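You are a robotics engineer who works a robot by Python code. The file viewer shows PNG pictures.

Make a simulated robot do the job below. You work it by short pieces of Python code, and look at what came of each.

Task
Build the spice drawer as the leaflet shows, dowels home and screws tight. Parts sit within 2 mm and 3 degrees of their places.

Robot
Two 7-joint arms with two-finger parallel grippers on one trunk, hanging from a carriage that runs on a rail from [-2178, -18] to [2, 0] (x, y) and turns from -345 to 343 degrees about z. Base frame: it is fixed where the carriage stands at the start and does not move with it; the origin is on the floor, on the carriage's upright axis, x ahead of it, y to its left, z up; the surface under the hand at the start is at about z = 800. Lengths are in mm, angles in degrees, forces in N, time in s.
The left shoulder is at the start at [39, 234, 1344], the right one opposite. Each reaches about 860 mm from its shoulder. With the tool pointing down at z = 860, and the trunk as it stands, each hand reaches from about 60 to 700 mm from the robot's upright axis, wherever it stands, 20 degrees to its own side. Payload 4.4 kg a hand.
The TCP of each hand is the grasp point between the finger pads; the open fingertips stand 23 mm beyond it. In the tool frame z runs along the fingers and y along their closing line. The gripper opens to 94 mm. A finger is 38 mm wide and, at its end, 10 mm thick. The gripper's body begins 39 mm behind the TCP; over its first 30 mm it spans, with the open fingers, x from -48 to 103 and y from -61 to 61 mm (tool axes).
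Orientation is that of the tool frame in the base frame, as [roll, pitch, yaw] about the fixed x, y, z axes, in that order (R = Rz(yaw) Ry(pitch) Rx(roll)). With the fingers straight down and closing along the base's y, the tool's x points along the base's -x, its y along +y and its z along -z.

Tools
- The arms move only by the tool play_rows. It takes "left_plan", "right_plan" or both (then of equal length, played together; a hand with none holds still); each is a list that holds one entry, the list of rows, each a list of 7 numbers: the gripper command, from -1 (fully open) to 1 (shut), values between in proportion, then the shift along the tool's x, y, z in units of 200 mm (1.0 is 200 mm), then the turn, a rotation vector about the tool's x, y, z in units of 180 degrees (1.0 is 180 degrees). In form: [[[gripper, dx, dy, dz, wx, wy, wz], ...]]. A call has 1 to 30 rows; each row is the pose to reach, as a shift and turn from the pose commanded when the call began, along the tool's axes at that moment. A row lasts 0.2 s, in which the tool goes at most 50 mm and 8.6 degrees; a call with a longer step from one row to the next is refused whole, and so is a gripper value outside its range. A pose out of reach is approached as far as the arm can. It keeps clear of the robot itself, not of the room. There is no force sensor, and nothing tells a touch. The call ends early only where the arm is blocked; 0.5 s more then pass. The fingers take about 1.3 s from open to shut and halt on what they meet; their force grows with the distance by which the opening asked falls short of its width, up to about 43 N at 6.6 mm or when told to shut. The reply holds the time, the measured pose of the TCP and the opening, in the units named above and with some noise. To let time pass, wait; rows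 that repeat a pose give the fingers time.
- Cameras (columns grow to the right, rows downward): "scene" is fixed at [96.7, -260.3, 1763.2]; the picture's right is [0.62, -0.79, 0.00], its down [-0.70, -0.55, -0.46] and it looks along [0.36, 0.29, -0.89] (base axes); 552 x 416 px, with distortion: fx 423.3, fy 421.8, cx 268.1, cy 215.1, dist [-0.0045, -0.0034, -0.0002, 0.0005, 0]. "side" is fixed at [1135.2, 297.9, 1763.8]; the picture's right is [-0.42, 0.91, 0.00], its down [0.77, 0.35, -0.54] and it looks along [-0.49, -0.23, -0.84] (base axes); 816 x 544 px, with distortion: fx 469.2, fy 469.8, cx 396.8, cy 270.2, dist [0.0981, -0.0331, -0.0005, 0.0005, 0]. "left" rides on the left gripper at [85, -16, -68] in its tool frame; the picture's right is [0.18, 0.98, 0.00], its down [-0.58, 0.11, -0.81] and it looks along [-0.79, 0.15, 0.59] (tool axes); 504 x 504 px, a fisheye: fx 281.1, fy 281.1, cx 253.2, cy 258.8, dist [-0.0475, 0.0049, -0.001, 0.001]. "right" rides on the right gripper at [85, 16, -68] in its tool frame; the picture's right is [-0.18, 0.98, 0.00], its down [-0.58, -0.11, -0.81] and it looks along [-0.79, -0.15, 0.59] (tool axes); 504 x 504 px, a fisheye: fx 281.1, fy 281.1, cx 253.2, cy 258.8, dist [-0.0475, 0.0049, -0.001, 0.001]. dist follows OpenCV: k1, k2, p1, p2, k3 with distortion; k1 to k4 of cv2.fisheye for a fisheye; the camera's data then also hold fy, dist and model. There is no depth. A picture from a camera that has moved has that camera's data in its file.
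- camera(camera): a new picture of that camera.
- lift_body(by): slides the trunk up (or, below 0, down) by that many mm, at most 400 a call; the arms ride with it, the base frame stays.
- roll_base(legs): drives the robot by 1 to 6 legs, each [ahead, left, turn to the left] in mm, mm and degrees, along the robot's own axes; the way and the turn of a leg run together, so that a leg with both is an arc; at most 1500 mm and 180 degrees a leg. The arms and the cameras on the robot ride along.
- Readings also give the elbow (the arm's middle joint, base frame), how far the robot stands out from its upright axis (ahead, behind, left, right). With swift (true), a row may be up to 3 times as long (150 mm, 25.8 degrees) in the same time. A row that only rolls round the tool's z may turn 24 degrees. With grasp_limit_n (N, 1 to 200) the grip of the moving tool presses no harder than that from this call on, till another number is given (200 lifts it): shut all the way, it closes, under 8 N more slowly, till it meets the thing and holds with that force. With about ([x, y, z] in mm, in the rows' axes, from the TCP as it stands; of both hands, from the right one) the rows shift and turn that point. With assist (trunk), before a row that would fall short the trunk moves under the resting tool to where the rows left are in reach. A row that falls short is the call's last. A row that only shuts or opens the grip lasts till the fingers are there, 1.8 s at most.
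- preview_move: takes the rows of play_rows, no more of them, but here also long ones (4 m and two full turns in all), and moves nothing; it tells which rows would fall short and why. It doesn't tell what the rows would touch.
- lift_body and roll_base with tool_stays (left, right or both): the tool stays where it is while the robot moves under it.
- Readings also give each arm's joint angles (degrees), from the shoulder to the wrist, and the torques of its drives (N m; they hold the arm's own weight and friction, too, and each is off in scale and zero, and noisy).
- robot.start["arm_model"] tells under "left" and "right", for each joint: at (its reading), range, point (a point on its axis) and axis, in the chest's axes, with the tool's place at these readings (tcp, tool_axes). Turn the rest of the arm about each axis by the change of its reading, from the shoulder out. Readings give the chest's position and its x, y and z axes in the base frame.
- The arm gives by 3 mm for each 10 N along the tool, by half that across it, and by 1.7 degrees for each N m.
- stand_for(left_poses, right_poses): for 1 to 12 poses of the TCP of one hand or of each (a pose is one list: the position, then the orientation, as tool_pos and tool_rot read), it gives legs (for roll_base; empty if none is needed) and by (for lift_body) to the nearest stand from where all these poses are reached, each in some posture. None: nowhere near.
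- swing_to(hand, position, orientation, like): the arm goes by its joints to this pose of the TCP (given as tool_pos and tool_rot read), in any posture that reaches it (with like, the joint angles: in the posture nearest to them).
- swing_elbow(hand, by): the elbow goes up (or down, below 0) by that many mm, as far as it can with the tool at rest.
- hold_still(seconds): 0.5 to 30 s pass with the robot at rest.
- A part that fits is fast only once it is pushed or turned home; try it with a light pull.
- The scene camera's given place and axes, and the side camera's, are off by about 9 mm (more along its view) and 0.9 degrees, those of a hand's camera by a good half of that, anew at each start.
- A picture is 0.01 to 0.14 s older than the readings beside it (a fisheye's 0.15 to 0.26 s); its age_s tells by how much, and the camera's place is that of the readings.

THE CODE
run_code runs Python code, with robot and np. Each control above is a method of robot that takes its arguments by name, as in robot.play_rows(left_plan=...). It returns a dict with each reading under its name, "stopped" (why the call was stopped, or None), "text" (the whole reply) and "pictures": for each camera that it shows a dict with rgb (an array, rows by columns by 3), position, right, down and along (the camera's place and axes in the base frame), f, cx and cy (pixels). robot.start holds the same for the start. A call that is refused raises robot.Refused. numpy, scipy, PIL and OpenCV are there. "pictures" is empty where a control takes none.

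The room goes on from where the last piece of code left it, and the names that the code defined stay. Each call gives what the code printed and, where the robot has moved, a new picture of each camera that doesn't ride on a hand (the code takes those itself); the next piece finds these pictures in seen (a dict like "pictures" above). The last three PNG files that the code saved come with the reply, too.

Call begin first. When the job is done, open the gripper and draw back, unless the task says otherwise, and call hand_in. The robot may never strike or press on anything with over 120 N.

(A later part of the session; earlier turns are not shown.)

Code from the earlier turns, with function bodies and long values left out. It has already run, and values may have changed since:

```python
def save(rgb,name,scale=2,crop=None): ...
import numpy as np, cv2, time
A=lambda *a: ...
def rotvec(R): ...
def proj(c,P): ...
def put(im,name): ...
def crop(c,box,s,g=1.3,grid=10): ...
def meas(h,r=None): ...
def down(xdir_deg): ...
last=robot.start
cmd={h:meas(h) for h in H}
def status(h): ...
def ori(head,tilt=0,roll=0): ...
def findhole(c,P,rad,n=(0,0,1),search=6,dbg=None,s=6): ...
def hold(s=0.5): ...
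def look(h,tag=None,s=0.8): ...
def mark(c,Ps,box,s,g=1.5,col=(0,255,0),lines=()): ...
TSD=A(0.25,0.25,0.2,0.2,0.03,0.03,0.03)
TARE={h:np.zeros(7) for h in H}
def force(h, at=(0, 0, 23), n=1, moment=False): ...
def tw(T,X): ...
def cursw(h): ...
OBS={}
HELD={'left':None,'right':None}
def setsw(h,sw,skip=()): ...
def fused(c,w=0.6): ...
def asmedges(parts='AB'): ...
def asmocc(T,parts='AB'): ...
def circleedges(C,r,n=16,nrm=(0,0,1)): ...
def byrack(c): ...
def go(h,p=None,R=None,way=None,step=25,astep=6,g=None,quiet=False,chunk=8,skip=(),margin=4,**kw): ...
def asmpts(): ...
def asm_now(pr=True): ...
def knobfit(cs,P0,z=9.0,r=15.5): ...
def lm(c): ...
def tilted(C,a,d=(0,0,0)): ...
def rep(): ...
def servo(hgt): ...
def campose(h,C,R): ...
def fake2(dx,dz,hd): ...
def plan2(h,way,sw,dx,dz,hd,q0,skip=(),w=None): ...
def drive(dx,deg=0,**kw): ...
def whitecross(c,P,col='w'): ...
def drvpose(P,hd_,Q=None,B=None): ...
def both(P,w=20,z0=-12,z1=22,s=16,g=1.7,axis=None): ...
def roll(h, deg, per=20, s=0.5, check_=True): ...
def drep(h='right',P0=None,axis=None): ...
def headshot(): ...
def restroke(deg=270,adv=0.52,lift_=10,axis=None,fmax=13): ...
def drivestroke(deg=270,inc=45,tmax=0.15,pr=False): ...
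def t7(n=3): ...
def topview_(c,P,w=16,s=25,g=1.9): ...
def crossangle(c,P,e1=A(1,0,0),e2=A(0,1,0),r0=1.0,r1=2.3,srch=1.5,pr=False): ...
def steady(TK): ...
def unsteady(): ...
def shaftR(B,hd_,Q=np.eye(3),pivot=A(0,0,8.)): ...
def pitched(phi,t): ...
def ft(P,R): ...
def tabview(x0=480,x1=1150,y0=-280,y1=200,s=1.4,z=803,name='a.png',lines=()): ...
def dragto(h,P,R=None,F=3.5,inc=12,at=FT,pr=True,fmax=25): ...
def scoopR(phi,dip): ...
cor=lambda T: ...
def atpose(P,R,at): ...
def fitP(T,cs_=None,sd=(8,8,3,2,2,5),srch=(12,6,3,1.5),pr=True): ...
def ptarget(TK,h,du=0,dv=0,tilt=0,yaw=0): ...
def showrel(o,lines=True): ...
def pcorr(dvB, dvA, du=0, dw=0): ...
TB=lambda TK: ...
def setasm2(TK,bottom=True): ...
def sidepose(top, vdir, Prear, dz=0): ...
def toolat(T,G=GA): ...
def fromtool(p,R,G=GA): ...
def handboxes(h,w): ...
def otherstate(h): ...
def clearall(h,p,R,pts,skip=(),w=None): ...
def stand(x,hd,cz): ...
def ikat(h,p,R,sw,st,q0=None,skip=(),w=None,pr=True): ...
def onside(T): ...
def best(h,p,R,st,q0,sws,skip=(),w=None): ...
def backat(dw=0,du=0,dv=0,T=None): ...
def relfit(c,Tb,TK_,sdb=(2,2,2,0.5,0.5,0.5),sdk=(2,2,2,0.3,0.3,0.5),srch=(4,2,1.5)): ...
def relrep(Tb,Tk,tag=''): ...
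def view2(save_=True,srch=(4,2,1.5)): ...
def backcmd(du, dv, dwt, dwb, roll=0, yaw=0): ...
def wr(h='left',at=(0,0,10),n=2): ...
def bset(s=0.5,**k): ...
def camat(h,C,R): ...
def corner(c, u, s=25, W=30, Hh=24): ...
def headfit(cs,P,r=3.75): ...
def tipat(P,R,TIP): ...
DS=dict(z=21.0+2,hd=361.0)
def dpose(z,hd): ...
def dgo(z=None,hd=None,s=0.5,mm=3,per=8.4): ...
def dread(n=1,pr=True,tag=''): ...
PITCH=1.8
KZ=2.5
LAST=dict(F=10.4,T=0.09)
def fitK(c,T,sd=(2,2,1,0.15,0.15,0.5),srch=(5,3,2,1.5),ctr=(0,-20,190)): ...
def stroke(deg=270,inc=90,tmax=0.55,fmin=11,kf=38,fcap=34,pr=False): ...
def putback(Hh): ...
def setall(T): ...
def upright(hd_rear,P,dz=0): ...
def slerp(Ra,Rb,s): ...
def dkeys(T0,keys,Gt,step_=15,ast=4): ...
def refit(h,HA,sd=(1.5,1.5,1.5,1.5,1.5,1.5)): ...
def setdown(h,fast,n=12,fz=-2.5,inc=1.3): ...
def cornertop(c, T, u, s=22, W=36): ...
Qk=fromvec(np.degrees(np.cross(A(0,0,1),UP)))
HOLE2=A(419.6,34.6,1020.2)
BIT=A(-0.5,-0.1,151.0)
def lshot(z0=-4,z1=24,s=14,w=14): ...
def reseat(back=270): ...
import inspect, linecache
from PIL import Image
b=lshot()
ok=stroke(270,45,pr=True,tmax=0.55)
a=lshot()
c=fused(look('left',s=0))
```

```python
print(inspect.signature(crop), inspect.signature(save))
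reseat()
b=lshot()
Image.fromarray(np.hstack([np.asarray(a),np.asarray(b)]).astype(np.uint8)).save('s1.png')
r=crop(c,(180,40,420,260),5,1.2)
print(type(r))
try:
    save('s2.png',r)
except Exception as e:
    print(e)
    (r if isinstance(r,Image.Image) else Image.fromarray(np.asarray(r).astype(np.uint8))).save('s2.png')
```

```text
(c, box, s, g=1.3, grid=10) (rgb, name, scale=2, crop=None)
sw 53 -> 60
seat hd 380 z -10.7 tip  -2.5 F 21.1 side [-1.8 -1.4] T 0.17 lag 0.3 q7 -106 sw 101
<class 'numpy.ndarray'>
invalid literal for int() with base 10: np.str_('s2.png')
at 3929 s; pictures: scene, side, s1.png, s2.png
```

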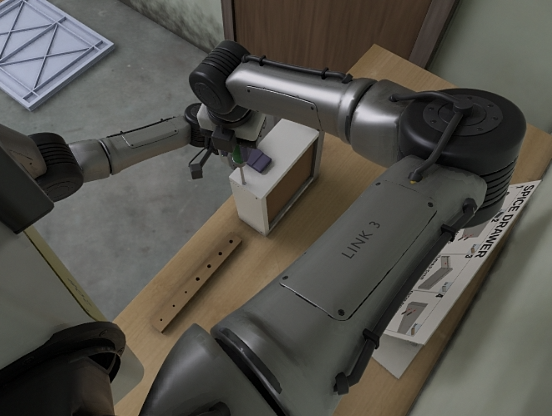

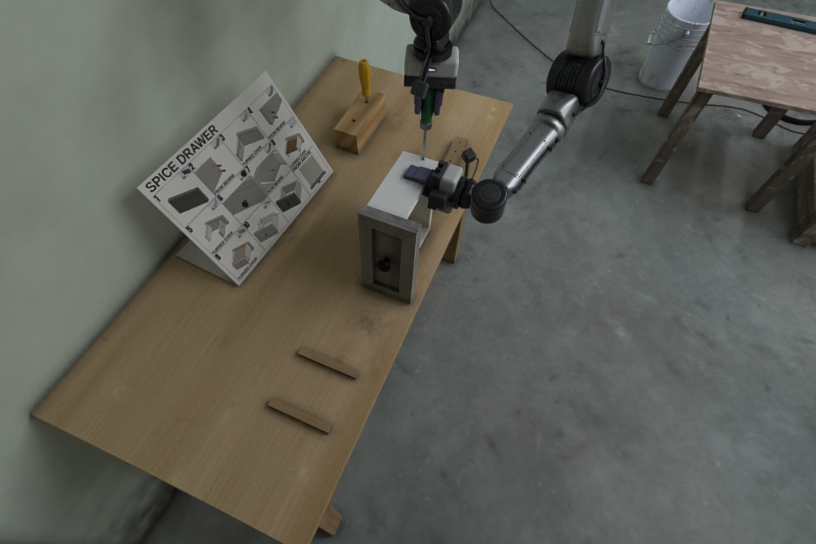

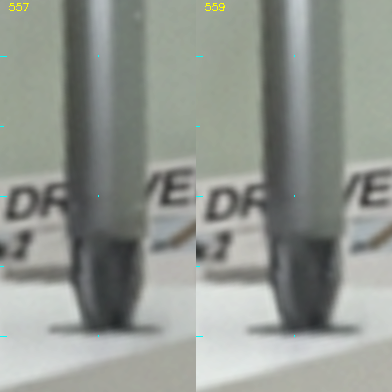

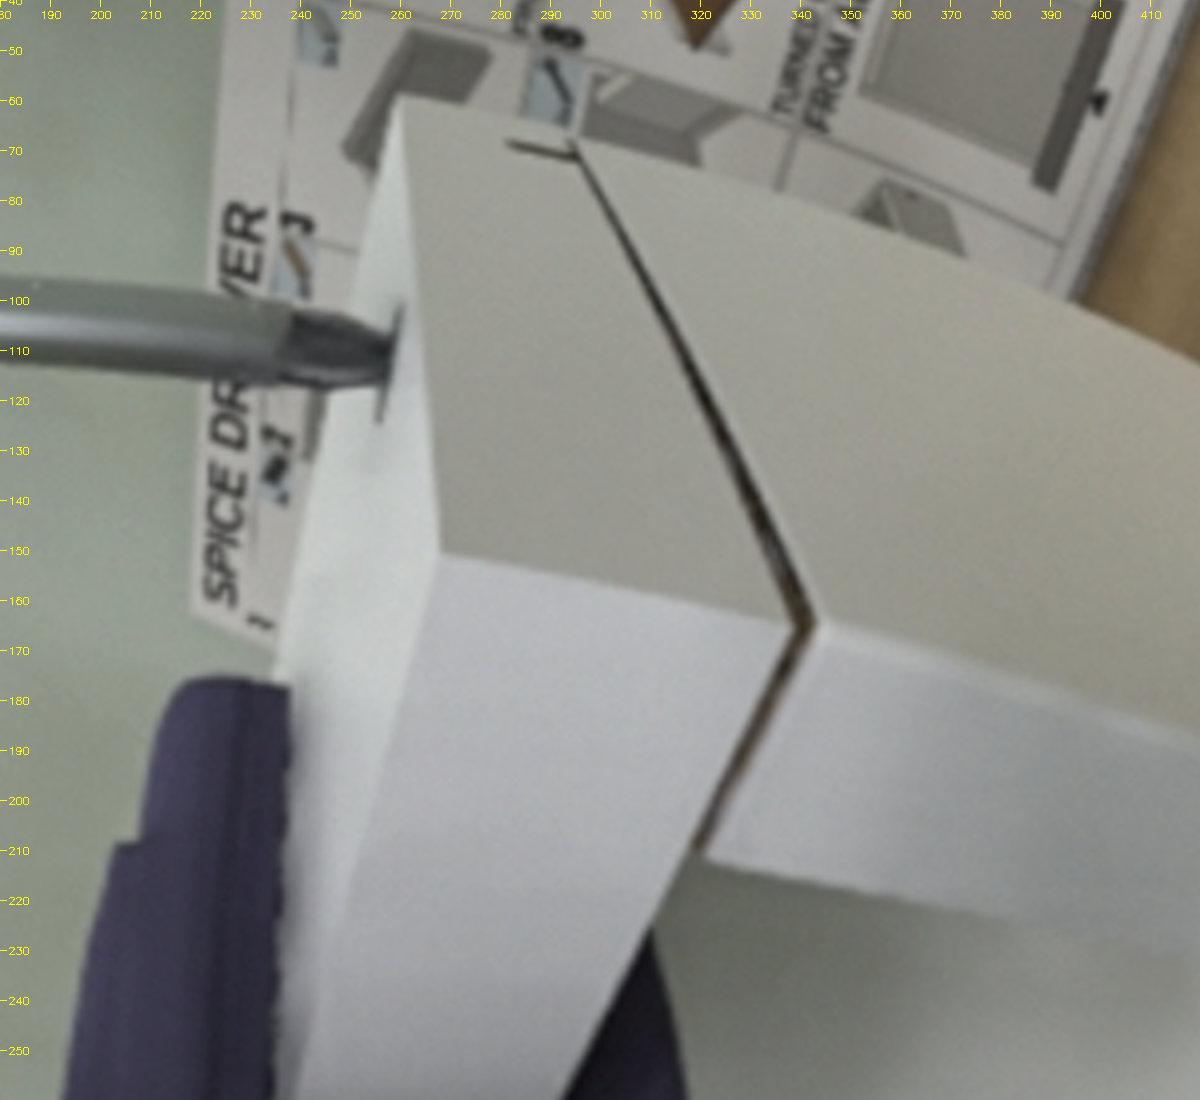

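```python
ok=stroke(270,22.5,pr=True,tmax=0.55,fmin=20)
a=lshot()
c=fused(look('left',s=0))
Image.fromarray(np.asarray(a).astype(np.uint8)).save('s1.png')
Image.fromarray(crop(c,(180,40,420,260),4,1.2).astype(np.uint8)).save('s2.png')
print(LAST,ok)
```

```text
hd 358 z -11.9 tip  -2.7 F 22.7 side [-1.6 -1. ] T 0.40 lag 0.7 q7 -85 sw 98
 hd 335 z -12.2 tip  -2.9 F 22.8 side [-1.4 -0.4] T 0.36 lag 0.7 q7 -63 sw 96
 hd 312 z -12.0 tip  -3.0 F 20.5 side [-1.9 -1.1] T 0.36 lag 0.5 q7 -41 sw 93
 hd 290 z -12.4 tip  -3.1 F 22.6 side [-1.7 -1.3] T 0.39 lag 0.7 q7 -19 sw 90
 hd 268 z -12.6 tip  -3.2 F 23.4 side [-2.  -1.6] T 0.28 lag 0.6 q7 2 sw 86
 hd 245 z -11.8 tip  -3.2 F 20.5 side [-1.9 -1. ] T 0.36 lag 0.7 q7 23 sw 84
 hd 222 z -12.2 tip  -3.6 F 20.4 side [-2.  -0.4] T 0.39 lag 0.7 q7 44 sw 80
 hd 200 z -13.0 tip  -3.8 F 21.9 side [-1.8 -0.4] T 0.72 lag 1.3 q7 65 sw 76
limit hd 200 z -13.0 tip  -3.8 F 22.0 side [-1.7 -0.5] T 0.72 lag 1.3 q7 65 sw 76
{'F': np.float64(21.913992073517143), 'T': np.float64(0.7172959280327676)} False
at 3946 s; pictures: scene, side, s1.png, s2.png
```

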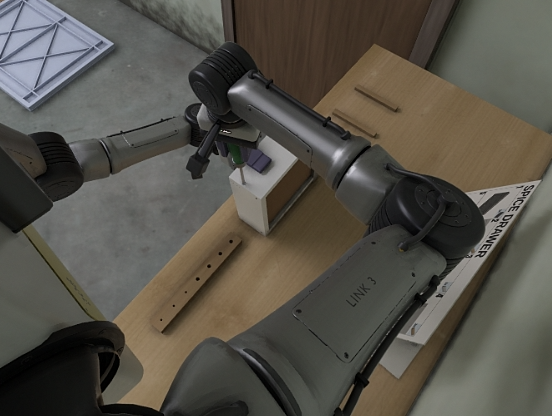

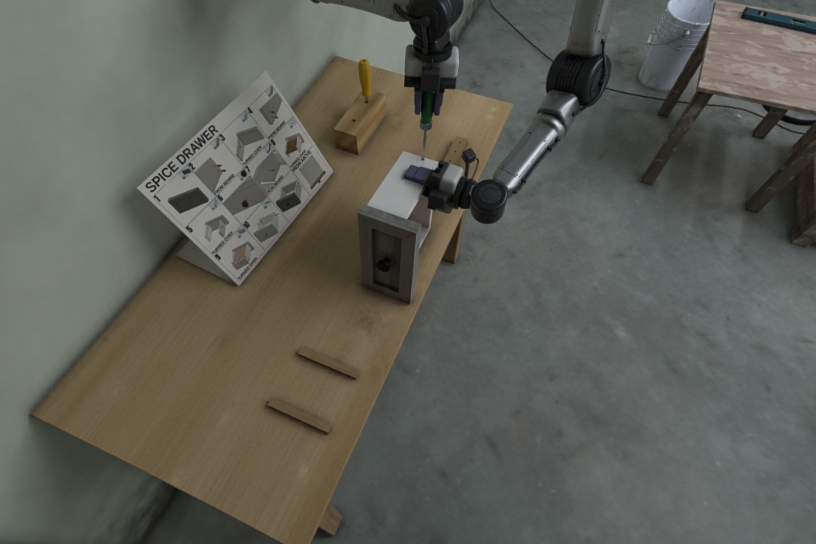

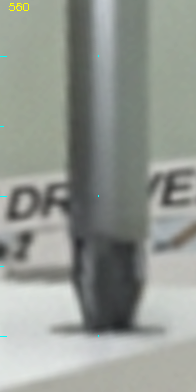

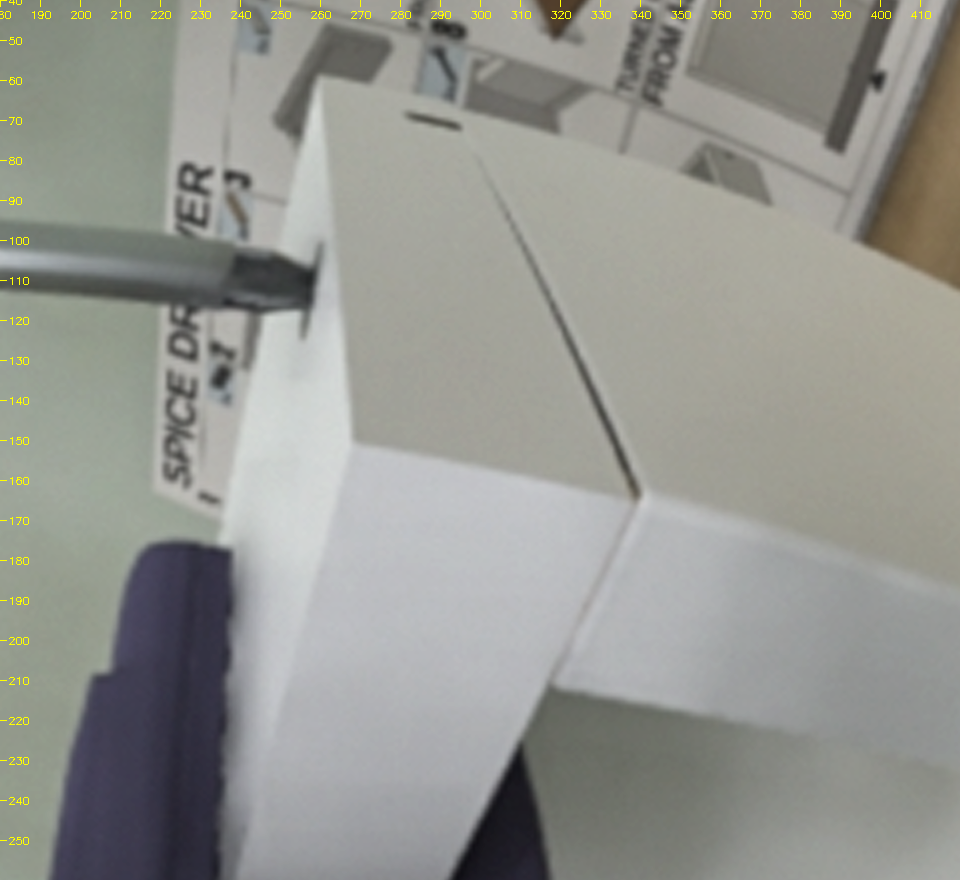

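```python
for i in range(3):
    fa,fl,T,zt=dread(2,tag='push')
    if fa>33.5: break
    dgo(z=DS['z']-min(3,(35.5-fa)/KZ))
fa,fl,T,zt=dread(2,tag='pushed')
hist=[]
for i in range(10):
    dgo(hd=DS['hd']-4,z=DS['z']-PITCH*4/360)
    fa,fl,T,zt=dread(3); hist.append(T)
    if abs(T)>1.07 or np.linalg.norm(fl)>5: break
    if len(hist)>2 and hist[-1]<max(hist)-0.15: print('drop'); break
a=lshot()
c=fused(look('left',s=0))
Image.fromarray(np.asarray(a).astype(np.uint8)).save('s1.png')
Image.fromarray(crop(c,(180,40,420,260),4,1.2).astype(np.uint8)).save('s2.png')
```

```text
push hd 200 z -13.0 tip  -3.8 F 22.0 side [-1.7 -0.4] T 0.72 lag 1.3 q7 65 sw 76
push hd 200 z -16.0 tip  -4.1 F 29.1 side [-2. -1.] T 0.72 lag 1.2 q7 65 sw 76
push hd 200 z -18.6 tip  -4.1 F 33.6 side [-1.8 -1.4] T 0.56 lag 1.2 q7 65 sw 76
pushed hd 200 z -18.6 tip  -4.1 F 33.6 side [-1.9 -1.3] T 0.58 lag 1.2 q7 65 sw 76
 hd 196 z -18.6 tip  -4.2 F 33.9 side [-1.8 -1.1] T 0.75 lag 1.6 q7 69 sw 76
 hd 192 z -18.6 tip  -4.2 F 36.2 side [-2.1 -1.8] T 0.79 lag 1.5 q7 72 sw 75
 hd 188 z -18.6 tip  -4.2 F 35.6 side [-1.4 -1.3] T 0.84 lag 1.7 q7 76 sw 74
 hd 184 z -18.6 tip  -4.8 F 33.5 side [-1.4 -0.9] T 0.88 lag 1.7 q7 80 sw 73
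 hd 180 z -18.7 tip  -4.8 F 32.9 side [-1.4 -1. ] T 1.00 lag 1.8 q7 83 sw 72
 hd 176 z -18.7 tip  -4.9 F 33.1 side [-1.8 -1.3] T 1.04 lag 1.8 q7 87 sw 71
 hd 172 z -18.7 tip  -3.2 F 33.0 side [-0.9 -0.6] T 0.97 lag 1.8 q7 90 sw 70
 hd 168 z -18.7 tip  -4.0 F 32.9 side [-1.3 -1.6] T 1.04 lag 2.2 q7 94 sw 70
 hd 164 z -18.7 tip  -4.0 F 31.7 side [-1.  -1.3] T 0.93 lag 1.8 q7 98 sw 69
 hd 160 z -18.8 tip  -3.6 F 32.6 side [-0.4 -0.9] T 0.97 lag 2.1 q7 101 sw 68
at 3971 s; pictures: scene, side, s1.png, s2.png
```

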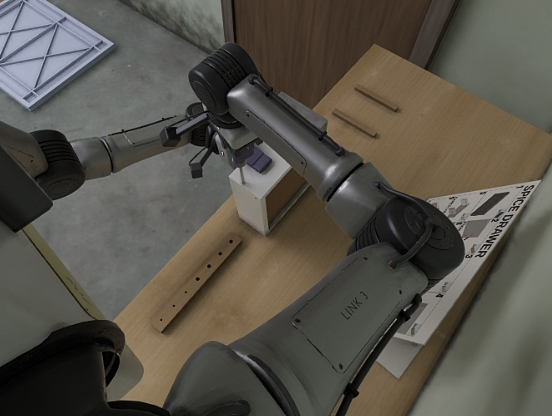

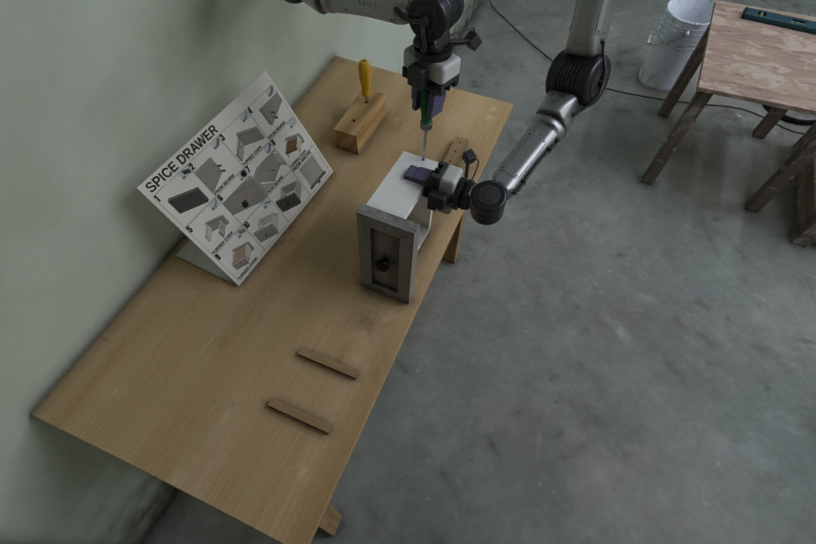

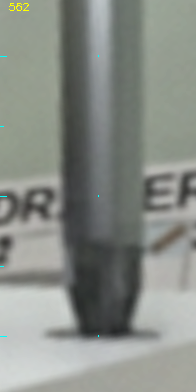

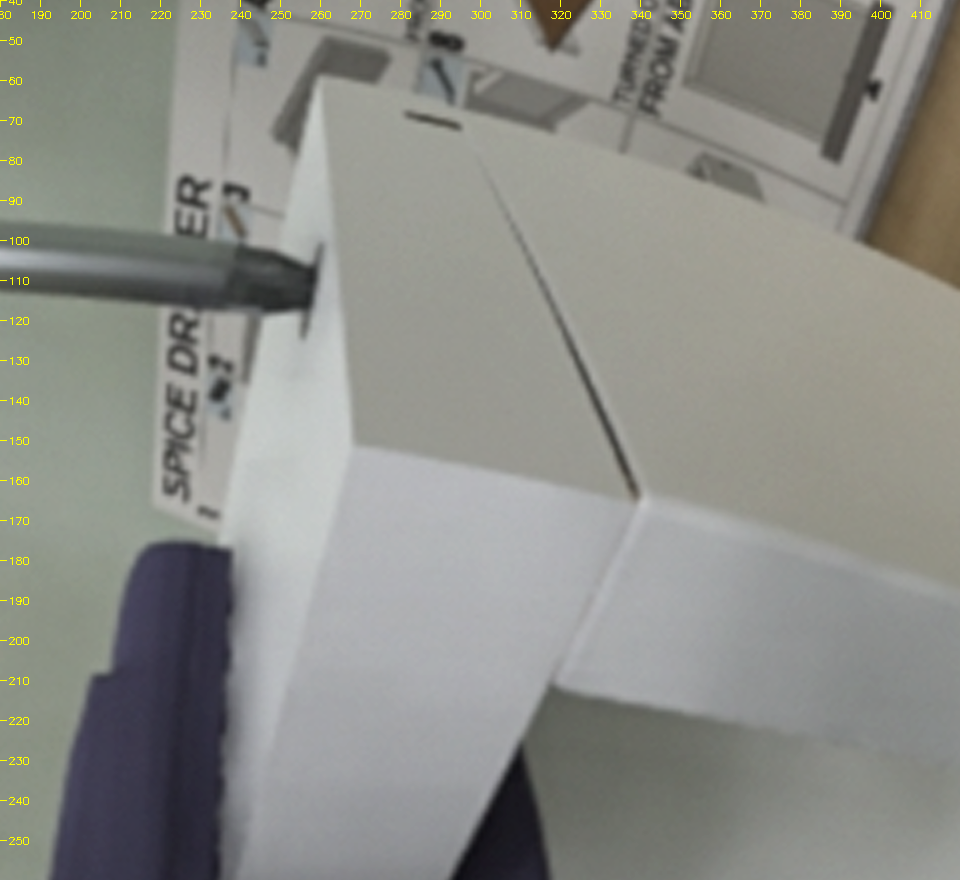

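```python
lags=[];t7=[];ops=[]
for i in range(10):
    hold(0.5)
    pm,Rm=meas('right'); lags.append(rotvec(Rm.T@cmd['right'][1])[2])
    k=[x for x in last if 'torque' in x and 'right' in x][0]
    t7.append(np.array(last[k])); ops.append([last[x] for x in last if 'open' in x and 'right' in x][0])
print(k,np.mean(lags).round(2),np.std(lags).round(2),np.mean(t7,0).round(3),np.std(t7,0).round(3),np.mean(ops))
print(TARE['right'].round(3), TSD)
dread(4)
print(force('left',moment=True) if True else None)
import re
# earlier code that tightened screw A
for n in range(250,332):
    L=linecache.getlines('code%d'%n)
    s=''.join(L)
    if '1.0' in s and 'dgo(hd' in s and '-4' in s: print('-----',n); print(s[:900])
```

```text
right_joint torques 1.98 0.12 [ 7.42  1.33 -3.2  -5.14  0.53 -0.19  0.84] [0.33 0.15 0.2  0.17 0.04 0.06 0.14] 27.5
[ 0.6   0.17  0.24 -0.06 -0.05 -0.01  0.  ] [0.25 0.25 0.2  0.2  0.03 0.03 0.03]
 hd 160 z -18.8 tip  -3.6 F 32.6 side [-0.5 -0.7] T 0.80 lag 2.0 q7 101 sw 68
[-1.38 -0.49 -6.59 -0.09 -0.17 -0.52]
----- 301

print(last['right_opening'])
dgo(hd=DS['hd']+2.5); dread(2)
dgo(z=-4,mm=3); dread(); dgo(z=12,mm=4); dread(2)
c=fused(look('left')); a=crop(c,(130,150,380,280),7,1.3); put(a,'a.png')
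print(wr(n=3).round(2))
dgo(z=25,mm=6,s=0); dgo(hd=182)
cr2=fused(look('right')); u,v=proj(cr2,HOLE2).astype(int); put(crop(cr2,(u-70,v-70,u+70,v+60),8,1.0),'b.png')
at 3978 s; pictures: scene, side
```

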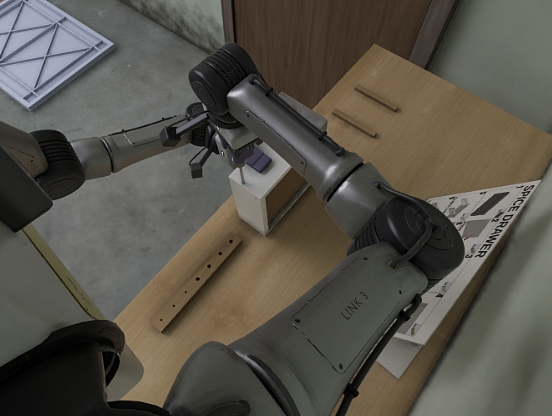

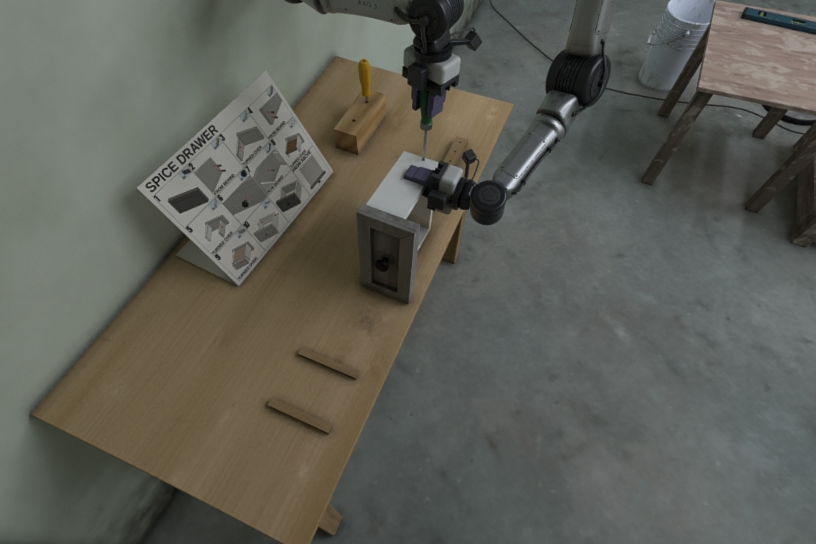

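```python
dgo(hd=DS['hd']+2.5); dread(2); print(last['right_opening'])
dgo(z=-4,mm=3); dread(); dgo(z=12,mm=4); dread(2); print(last['right_opening'])
c=fused(look('left')); put(crop(c,(180,40,420,260),4,1.2),'a.png')
dgo(z=25,mm=6,s=0); dgo(hd=182)
cr2=fused(look('right')); u,v=proj(cr2,HOLE2).astype(int); put(crop(cr2,(u-70,v-70,u+70,v+60),8,1.0),'b.png')
status('right')
```

```text
hd 162 z -18.8 tip  -5.1 F 33.1 side [-1.  -0.8] T 0.03 lag 0.0 q7 101 sw 68
27.5
 hd 162 z  -4.0 tip  -3.3 F  2.0 side [1.  0.2] T 0.01 lag -0.0 q7 101 sw 68
 hd 162 z  12.0 tip  12.6 F  0.1 side [-0.  -0.2] T 0.00 lag -0.1 q7 102 sw 68
27.1
R [ 404.2   33.2 1195.8] err [-0.9 -0.6  0.2] rerr [ 0.1 -0.   0. ] open 27.1 q [ 67   6 -87 102  63 -95  85] sw 72 elb [ 347 -289 1338]
at 3988 s; pictures: scene, side, a.png, b.png
```

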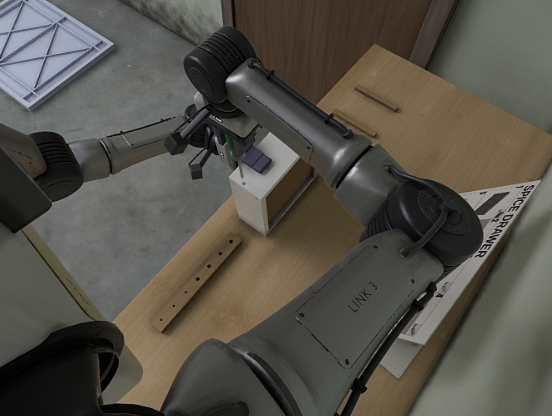

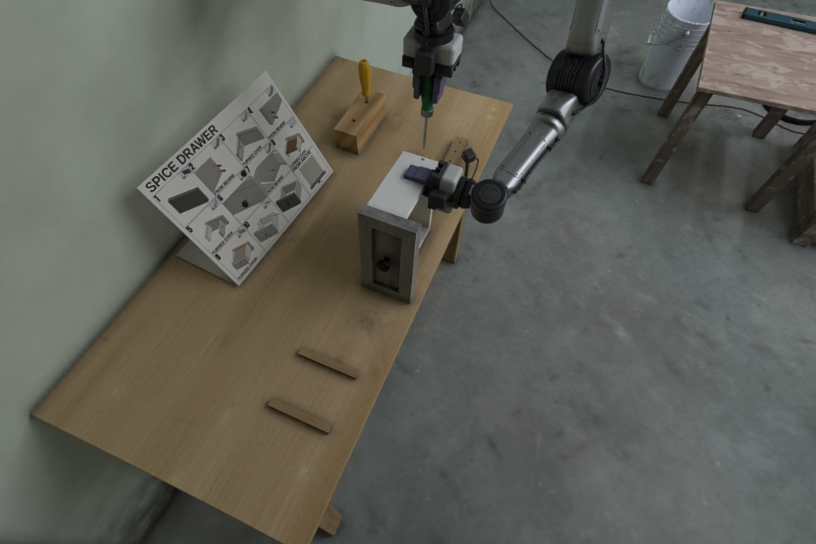

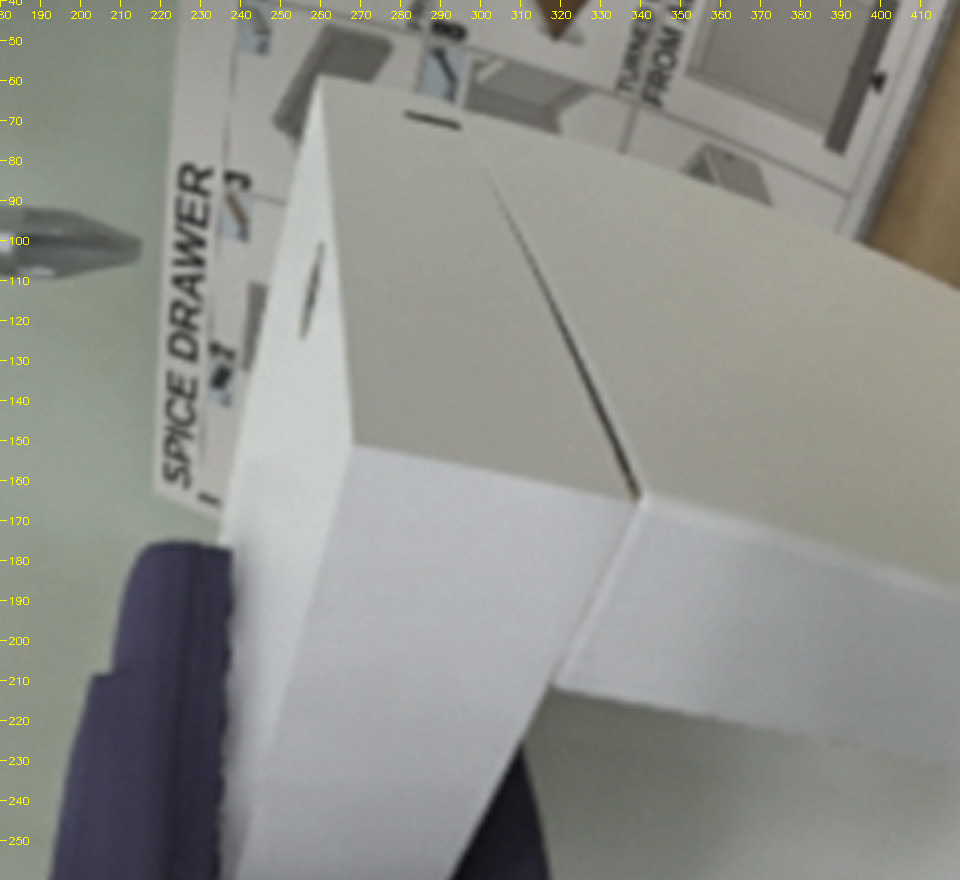

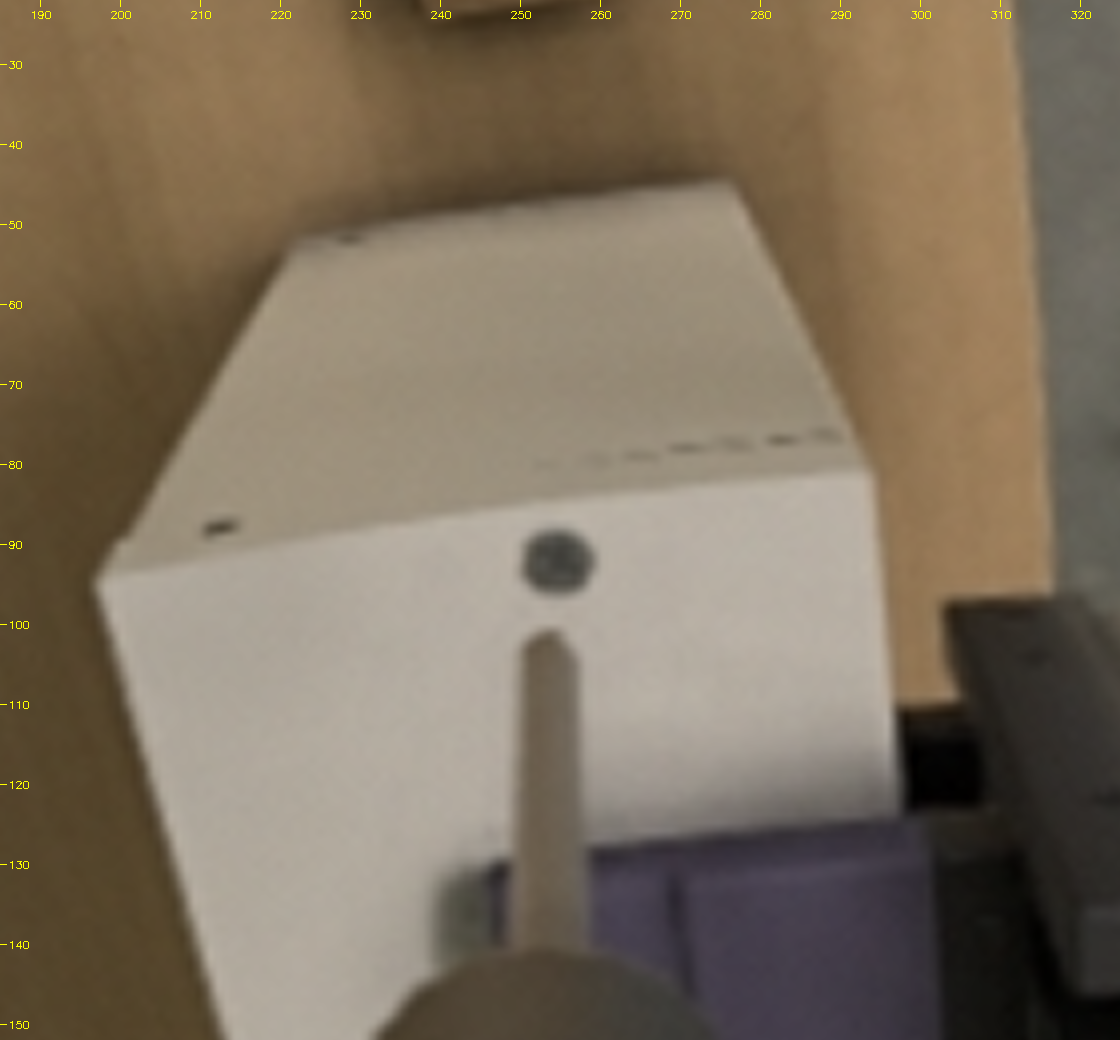

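```python
pm,Rm=meas('right'); print(proj(cr2,tw((pm,Rm),BIT)))
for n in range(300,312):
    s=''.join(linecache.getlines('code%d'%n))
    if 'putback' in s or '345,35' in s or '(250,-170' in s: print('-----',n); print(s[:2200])
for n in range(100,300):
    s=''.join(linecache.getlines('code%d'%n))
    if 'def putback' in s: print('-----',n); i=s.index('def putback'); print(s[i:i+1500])
print(list(OBS.keys()), {k:(None if v is None else np.shape(v)) for k,v in HELD.items()})
```

```text
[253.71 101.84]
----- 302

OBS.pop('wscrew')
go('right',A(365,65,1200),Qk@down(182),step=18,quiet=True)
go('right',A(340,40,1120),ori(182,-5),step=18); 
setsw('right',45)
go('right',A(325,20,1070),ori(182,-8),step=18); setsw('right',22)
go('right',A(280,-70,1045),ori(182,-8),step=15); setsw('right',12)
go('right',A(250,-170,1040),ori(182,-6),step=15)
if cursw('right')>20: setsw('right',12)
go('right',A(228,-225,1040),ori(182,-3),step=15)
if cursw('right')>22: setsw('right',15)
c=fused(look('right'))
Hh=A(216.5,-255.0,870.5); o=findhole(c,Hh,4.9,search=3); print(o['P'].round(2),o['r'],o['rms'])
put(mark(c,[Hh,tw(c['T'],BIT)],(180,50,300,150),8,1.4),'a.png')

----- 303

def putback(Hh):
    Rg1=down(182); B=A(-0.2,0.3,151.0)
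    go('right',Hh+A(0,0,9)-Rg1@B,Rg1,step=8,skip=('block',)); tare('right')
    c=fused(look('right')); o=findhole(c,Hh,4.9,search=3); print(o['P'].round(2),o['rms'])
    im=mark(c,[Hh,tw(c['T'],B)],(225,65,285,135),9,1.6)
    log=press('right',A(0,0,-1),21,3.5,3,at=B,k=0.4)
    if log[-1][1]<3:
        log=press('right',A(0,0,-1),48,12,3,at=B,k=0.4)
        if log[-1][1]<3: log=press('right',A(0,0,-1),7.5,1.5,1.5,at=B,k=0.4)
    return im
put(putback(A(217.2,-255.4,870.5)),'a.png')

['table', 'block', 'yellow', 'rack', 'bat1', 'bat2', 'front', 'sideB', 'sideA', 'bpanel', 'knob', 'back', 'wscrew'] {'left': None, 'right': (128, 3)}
at 3988 s; pictures: none, as the robot has not moved
```

```python
OBS.pop('wscrew')
go('right',A(365,45,1205),Qk@down(182),step=18,quiet=True)
go('right',A(340,40,1120),ori(182,-5),step=18); 
setsw('right',45)
go('right',A(325,20,1070),ori(182,-8),step=18); setsw('right',22)
go('right',A(280,-70,1045),ori(182,-8),step=15); setsw('right',12)
go('right',A(250,-170,1040),ori(182,-6),step=15)
if cursw('right')>20: setsw('right',12)
go('right',A(228,-225,1040),ori(182,-3),step=15)
if cursw('right')>22: setsw('right',15)
c=fused(look('right'))
Hh=A(216.5,-255.0,870.5); o=findhole(c,Hh,4.9,search=3); print(o['P'].round(2),o['r'],o['rms'])
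put(mark(c,[Hh,tw(c['T'],BIT)],(180,50,300,150),8,1.4),'a.png')
```

```text
R [ 338.5   40.1 1119.2] err [-1.5  0.1 -0.8] rerr [ 0.2  0.  -0.1] open 27.1 q [ 59   6 -95 107  54 -92  92] sw 71 elb [ 321 -287 1285]
sw 71 -> 47
R [ 324.6   20.7 1070.8] err [-0.4  0.7  0.8] rerr [-0.1 -0.1 -0.1] open 26.9 q [  38    9  -82  107   32 -100   78] sw 48 elb [ 231 -295 1190]
sw 48 -> 26
R [ 280.   -70.2 1044.5] err [ 0.  -0.2 -0.5] rerr [ 0.  -0.1 -0.2] open 26.9 q [  15   19  -63  119   16 -103   58] sw 30 elb [  97 -346 1137]
sw 30 -> 15
R [ 250.3 -170.2 1040.6] err [ 0.3 -0.2  0.6] rerr [ 0.  -0.3  0. ] open 26.9 q [  -2   26  -42  127   14 -102   40] sw 27 elb [  -6 -384 1138]
sw 27 -> 18
R [ 227.  -225.5 1042.4] err [-1.  -0.5  2.4] rerr [0.1 0.  0. ] open 26.9 q [ -12   27  -28  130   16 -103   29] sw 28 elb [ -60 -385 1144]
sw 28 -> 19
[ 216.97 -255.24  870.5 ] 5.182724216259884 0.10466889835737345
at 4002 s; pictures: scene, side, a.png
```

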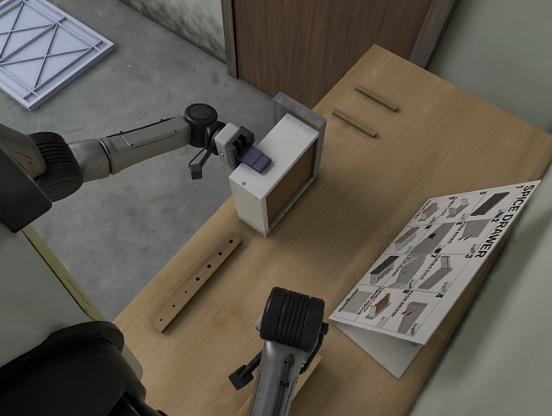

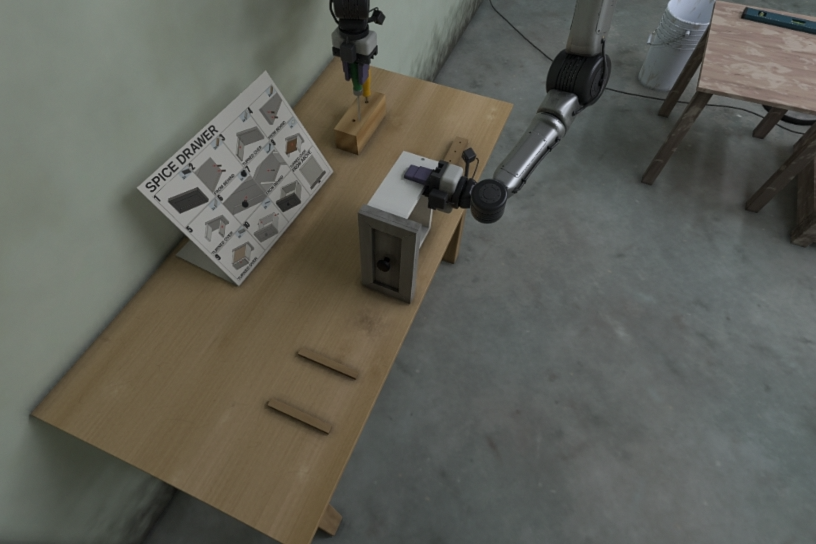

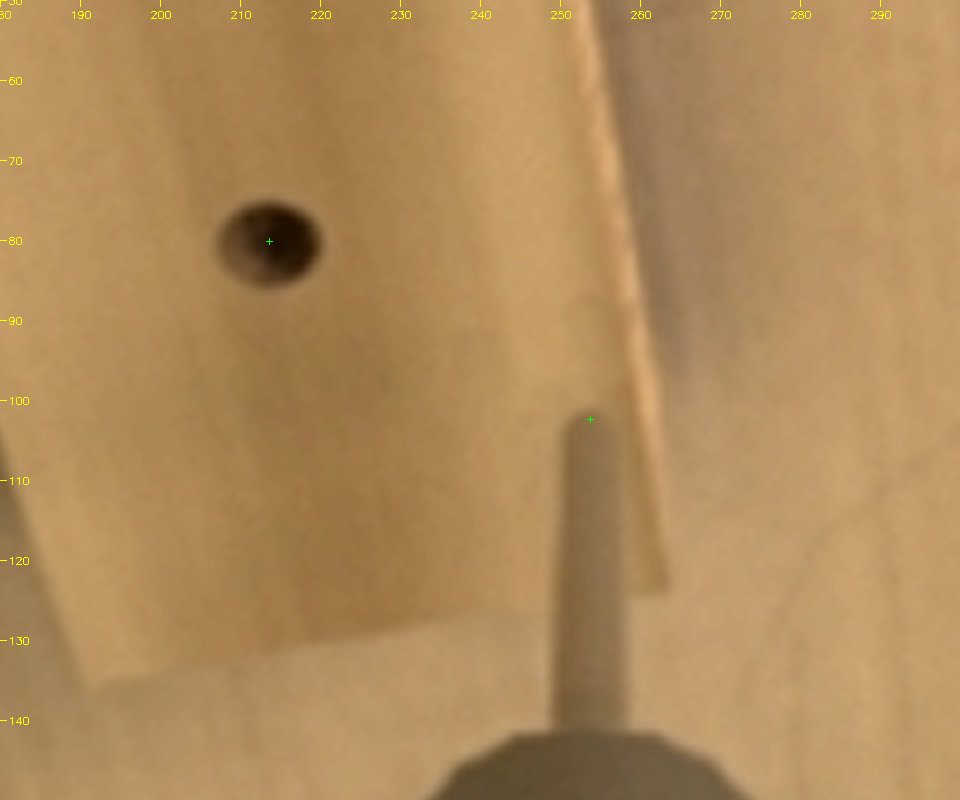

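```python
put(putback(A(217.2,-255.4,870.5)),'a.png'); status('right')
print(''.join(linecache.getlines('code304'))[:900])
```

```text
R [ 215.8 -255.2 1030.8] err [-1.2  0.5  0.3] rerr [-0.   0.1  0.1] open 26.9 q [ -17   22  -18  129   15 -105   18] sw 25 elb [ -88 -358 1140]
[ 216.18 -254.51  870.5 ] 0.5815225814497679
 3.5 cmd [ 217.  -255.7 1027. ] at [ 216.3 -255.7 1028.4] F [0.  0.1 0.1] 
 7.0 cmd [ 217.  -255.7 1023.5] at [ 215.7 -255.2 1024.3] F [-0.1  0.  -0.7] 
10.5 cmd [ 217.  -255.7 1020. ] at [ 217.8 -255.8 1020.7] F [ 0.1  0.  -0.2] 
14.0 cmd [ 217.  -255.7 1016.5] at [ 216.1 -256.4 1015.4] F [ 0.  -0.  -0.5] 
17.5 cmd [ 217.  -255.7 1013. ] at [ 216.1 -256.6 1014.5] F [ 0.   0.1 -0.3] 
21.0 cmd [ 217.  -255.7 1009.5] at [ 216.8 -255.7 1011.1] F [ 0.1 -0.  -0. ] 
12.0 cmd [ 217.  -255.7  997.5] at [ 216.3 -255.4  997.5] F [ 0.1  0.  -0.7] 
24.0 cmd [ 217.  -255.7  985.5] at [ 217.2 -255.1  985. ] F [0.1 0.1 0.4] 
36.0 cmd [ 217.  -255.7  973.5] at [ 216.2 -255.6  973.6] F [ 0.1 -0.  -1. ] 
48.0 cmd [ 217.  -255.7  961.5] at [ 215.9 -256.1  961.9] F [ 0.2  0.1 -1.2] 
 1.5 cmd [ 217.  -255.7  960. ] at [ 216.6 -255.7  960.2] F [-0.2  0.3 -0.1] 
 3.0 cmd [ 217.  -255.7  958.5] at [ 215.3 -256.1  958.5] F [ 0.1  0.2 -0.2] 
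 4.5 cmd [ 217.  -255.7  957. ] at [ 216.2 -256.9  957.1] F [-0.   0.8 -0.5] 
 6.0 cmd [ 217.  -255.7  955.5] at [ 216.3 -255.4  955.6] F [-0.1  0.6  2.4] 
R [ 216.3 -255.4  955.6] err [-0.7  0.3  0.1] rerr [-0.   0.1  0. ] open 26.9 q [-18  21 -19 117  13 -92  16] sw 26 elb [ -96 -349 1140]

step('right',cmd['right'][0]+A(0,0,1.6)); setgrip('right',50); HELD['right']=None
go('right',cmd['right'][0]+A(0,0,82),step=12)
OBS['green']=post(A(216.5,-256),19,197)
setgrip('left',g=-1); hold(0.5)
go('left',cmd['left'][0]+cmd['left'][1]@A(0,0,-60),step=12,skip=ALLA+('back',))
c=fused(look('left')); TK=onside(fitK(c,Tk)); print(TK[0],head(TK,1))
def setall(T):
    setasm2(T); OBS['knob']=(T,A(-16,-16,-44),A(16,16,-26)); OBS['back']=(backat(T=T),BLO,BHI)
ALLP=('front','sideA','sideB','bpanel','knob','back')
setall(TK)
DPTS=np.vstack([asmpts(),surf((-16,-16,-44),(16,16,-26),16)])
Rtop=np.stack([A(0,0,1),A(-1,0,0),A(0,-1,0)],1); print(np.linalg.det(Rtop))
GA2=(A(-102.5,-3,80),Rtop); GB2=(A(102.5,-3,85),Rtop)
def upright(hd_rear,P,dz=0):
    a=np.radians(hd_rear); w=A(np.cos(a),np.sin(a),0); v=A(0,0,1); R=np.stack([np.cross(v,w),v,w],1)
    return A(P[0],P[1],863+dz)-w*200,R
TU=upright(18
at 4023 s; pictures: scene, side, a.png
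```

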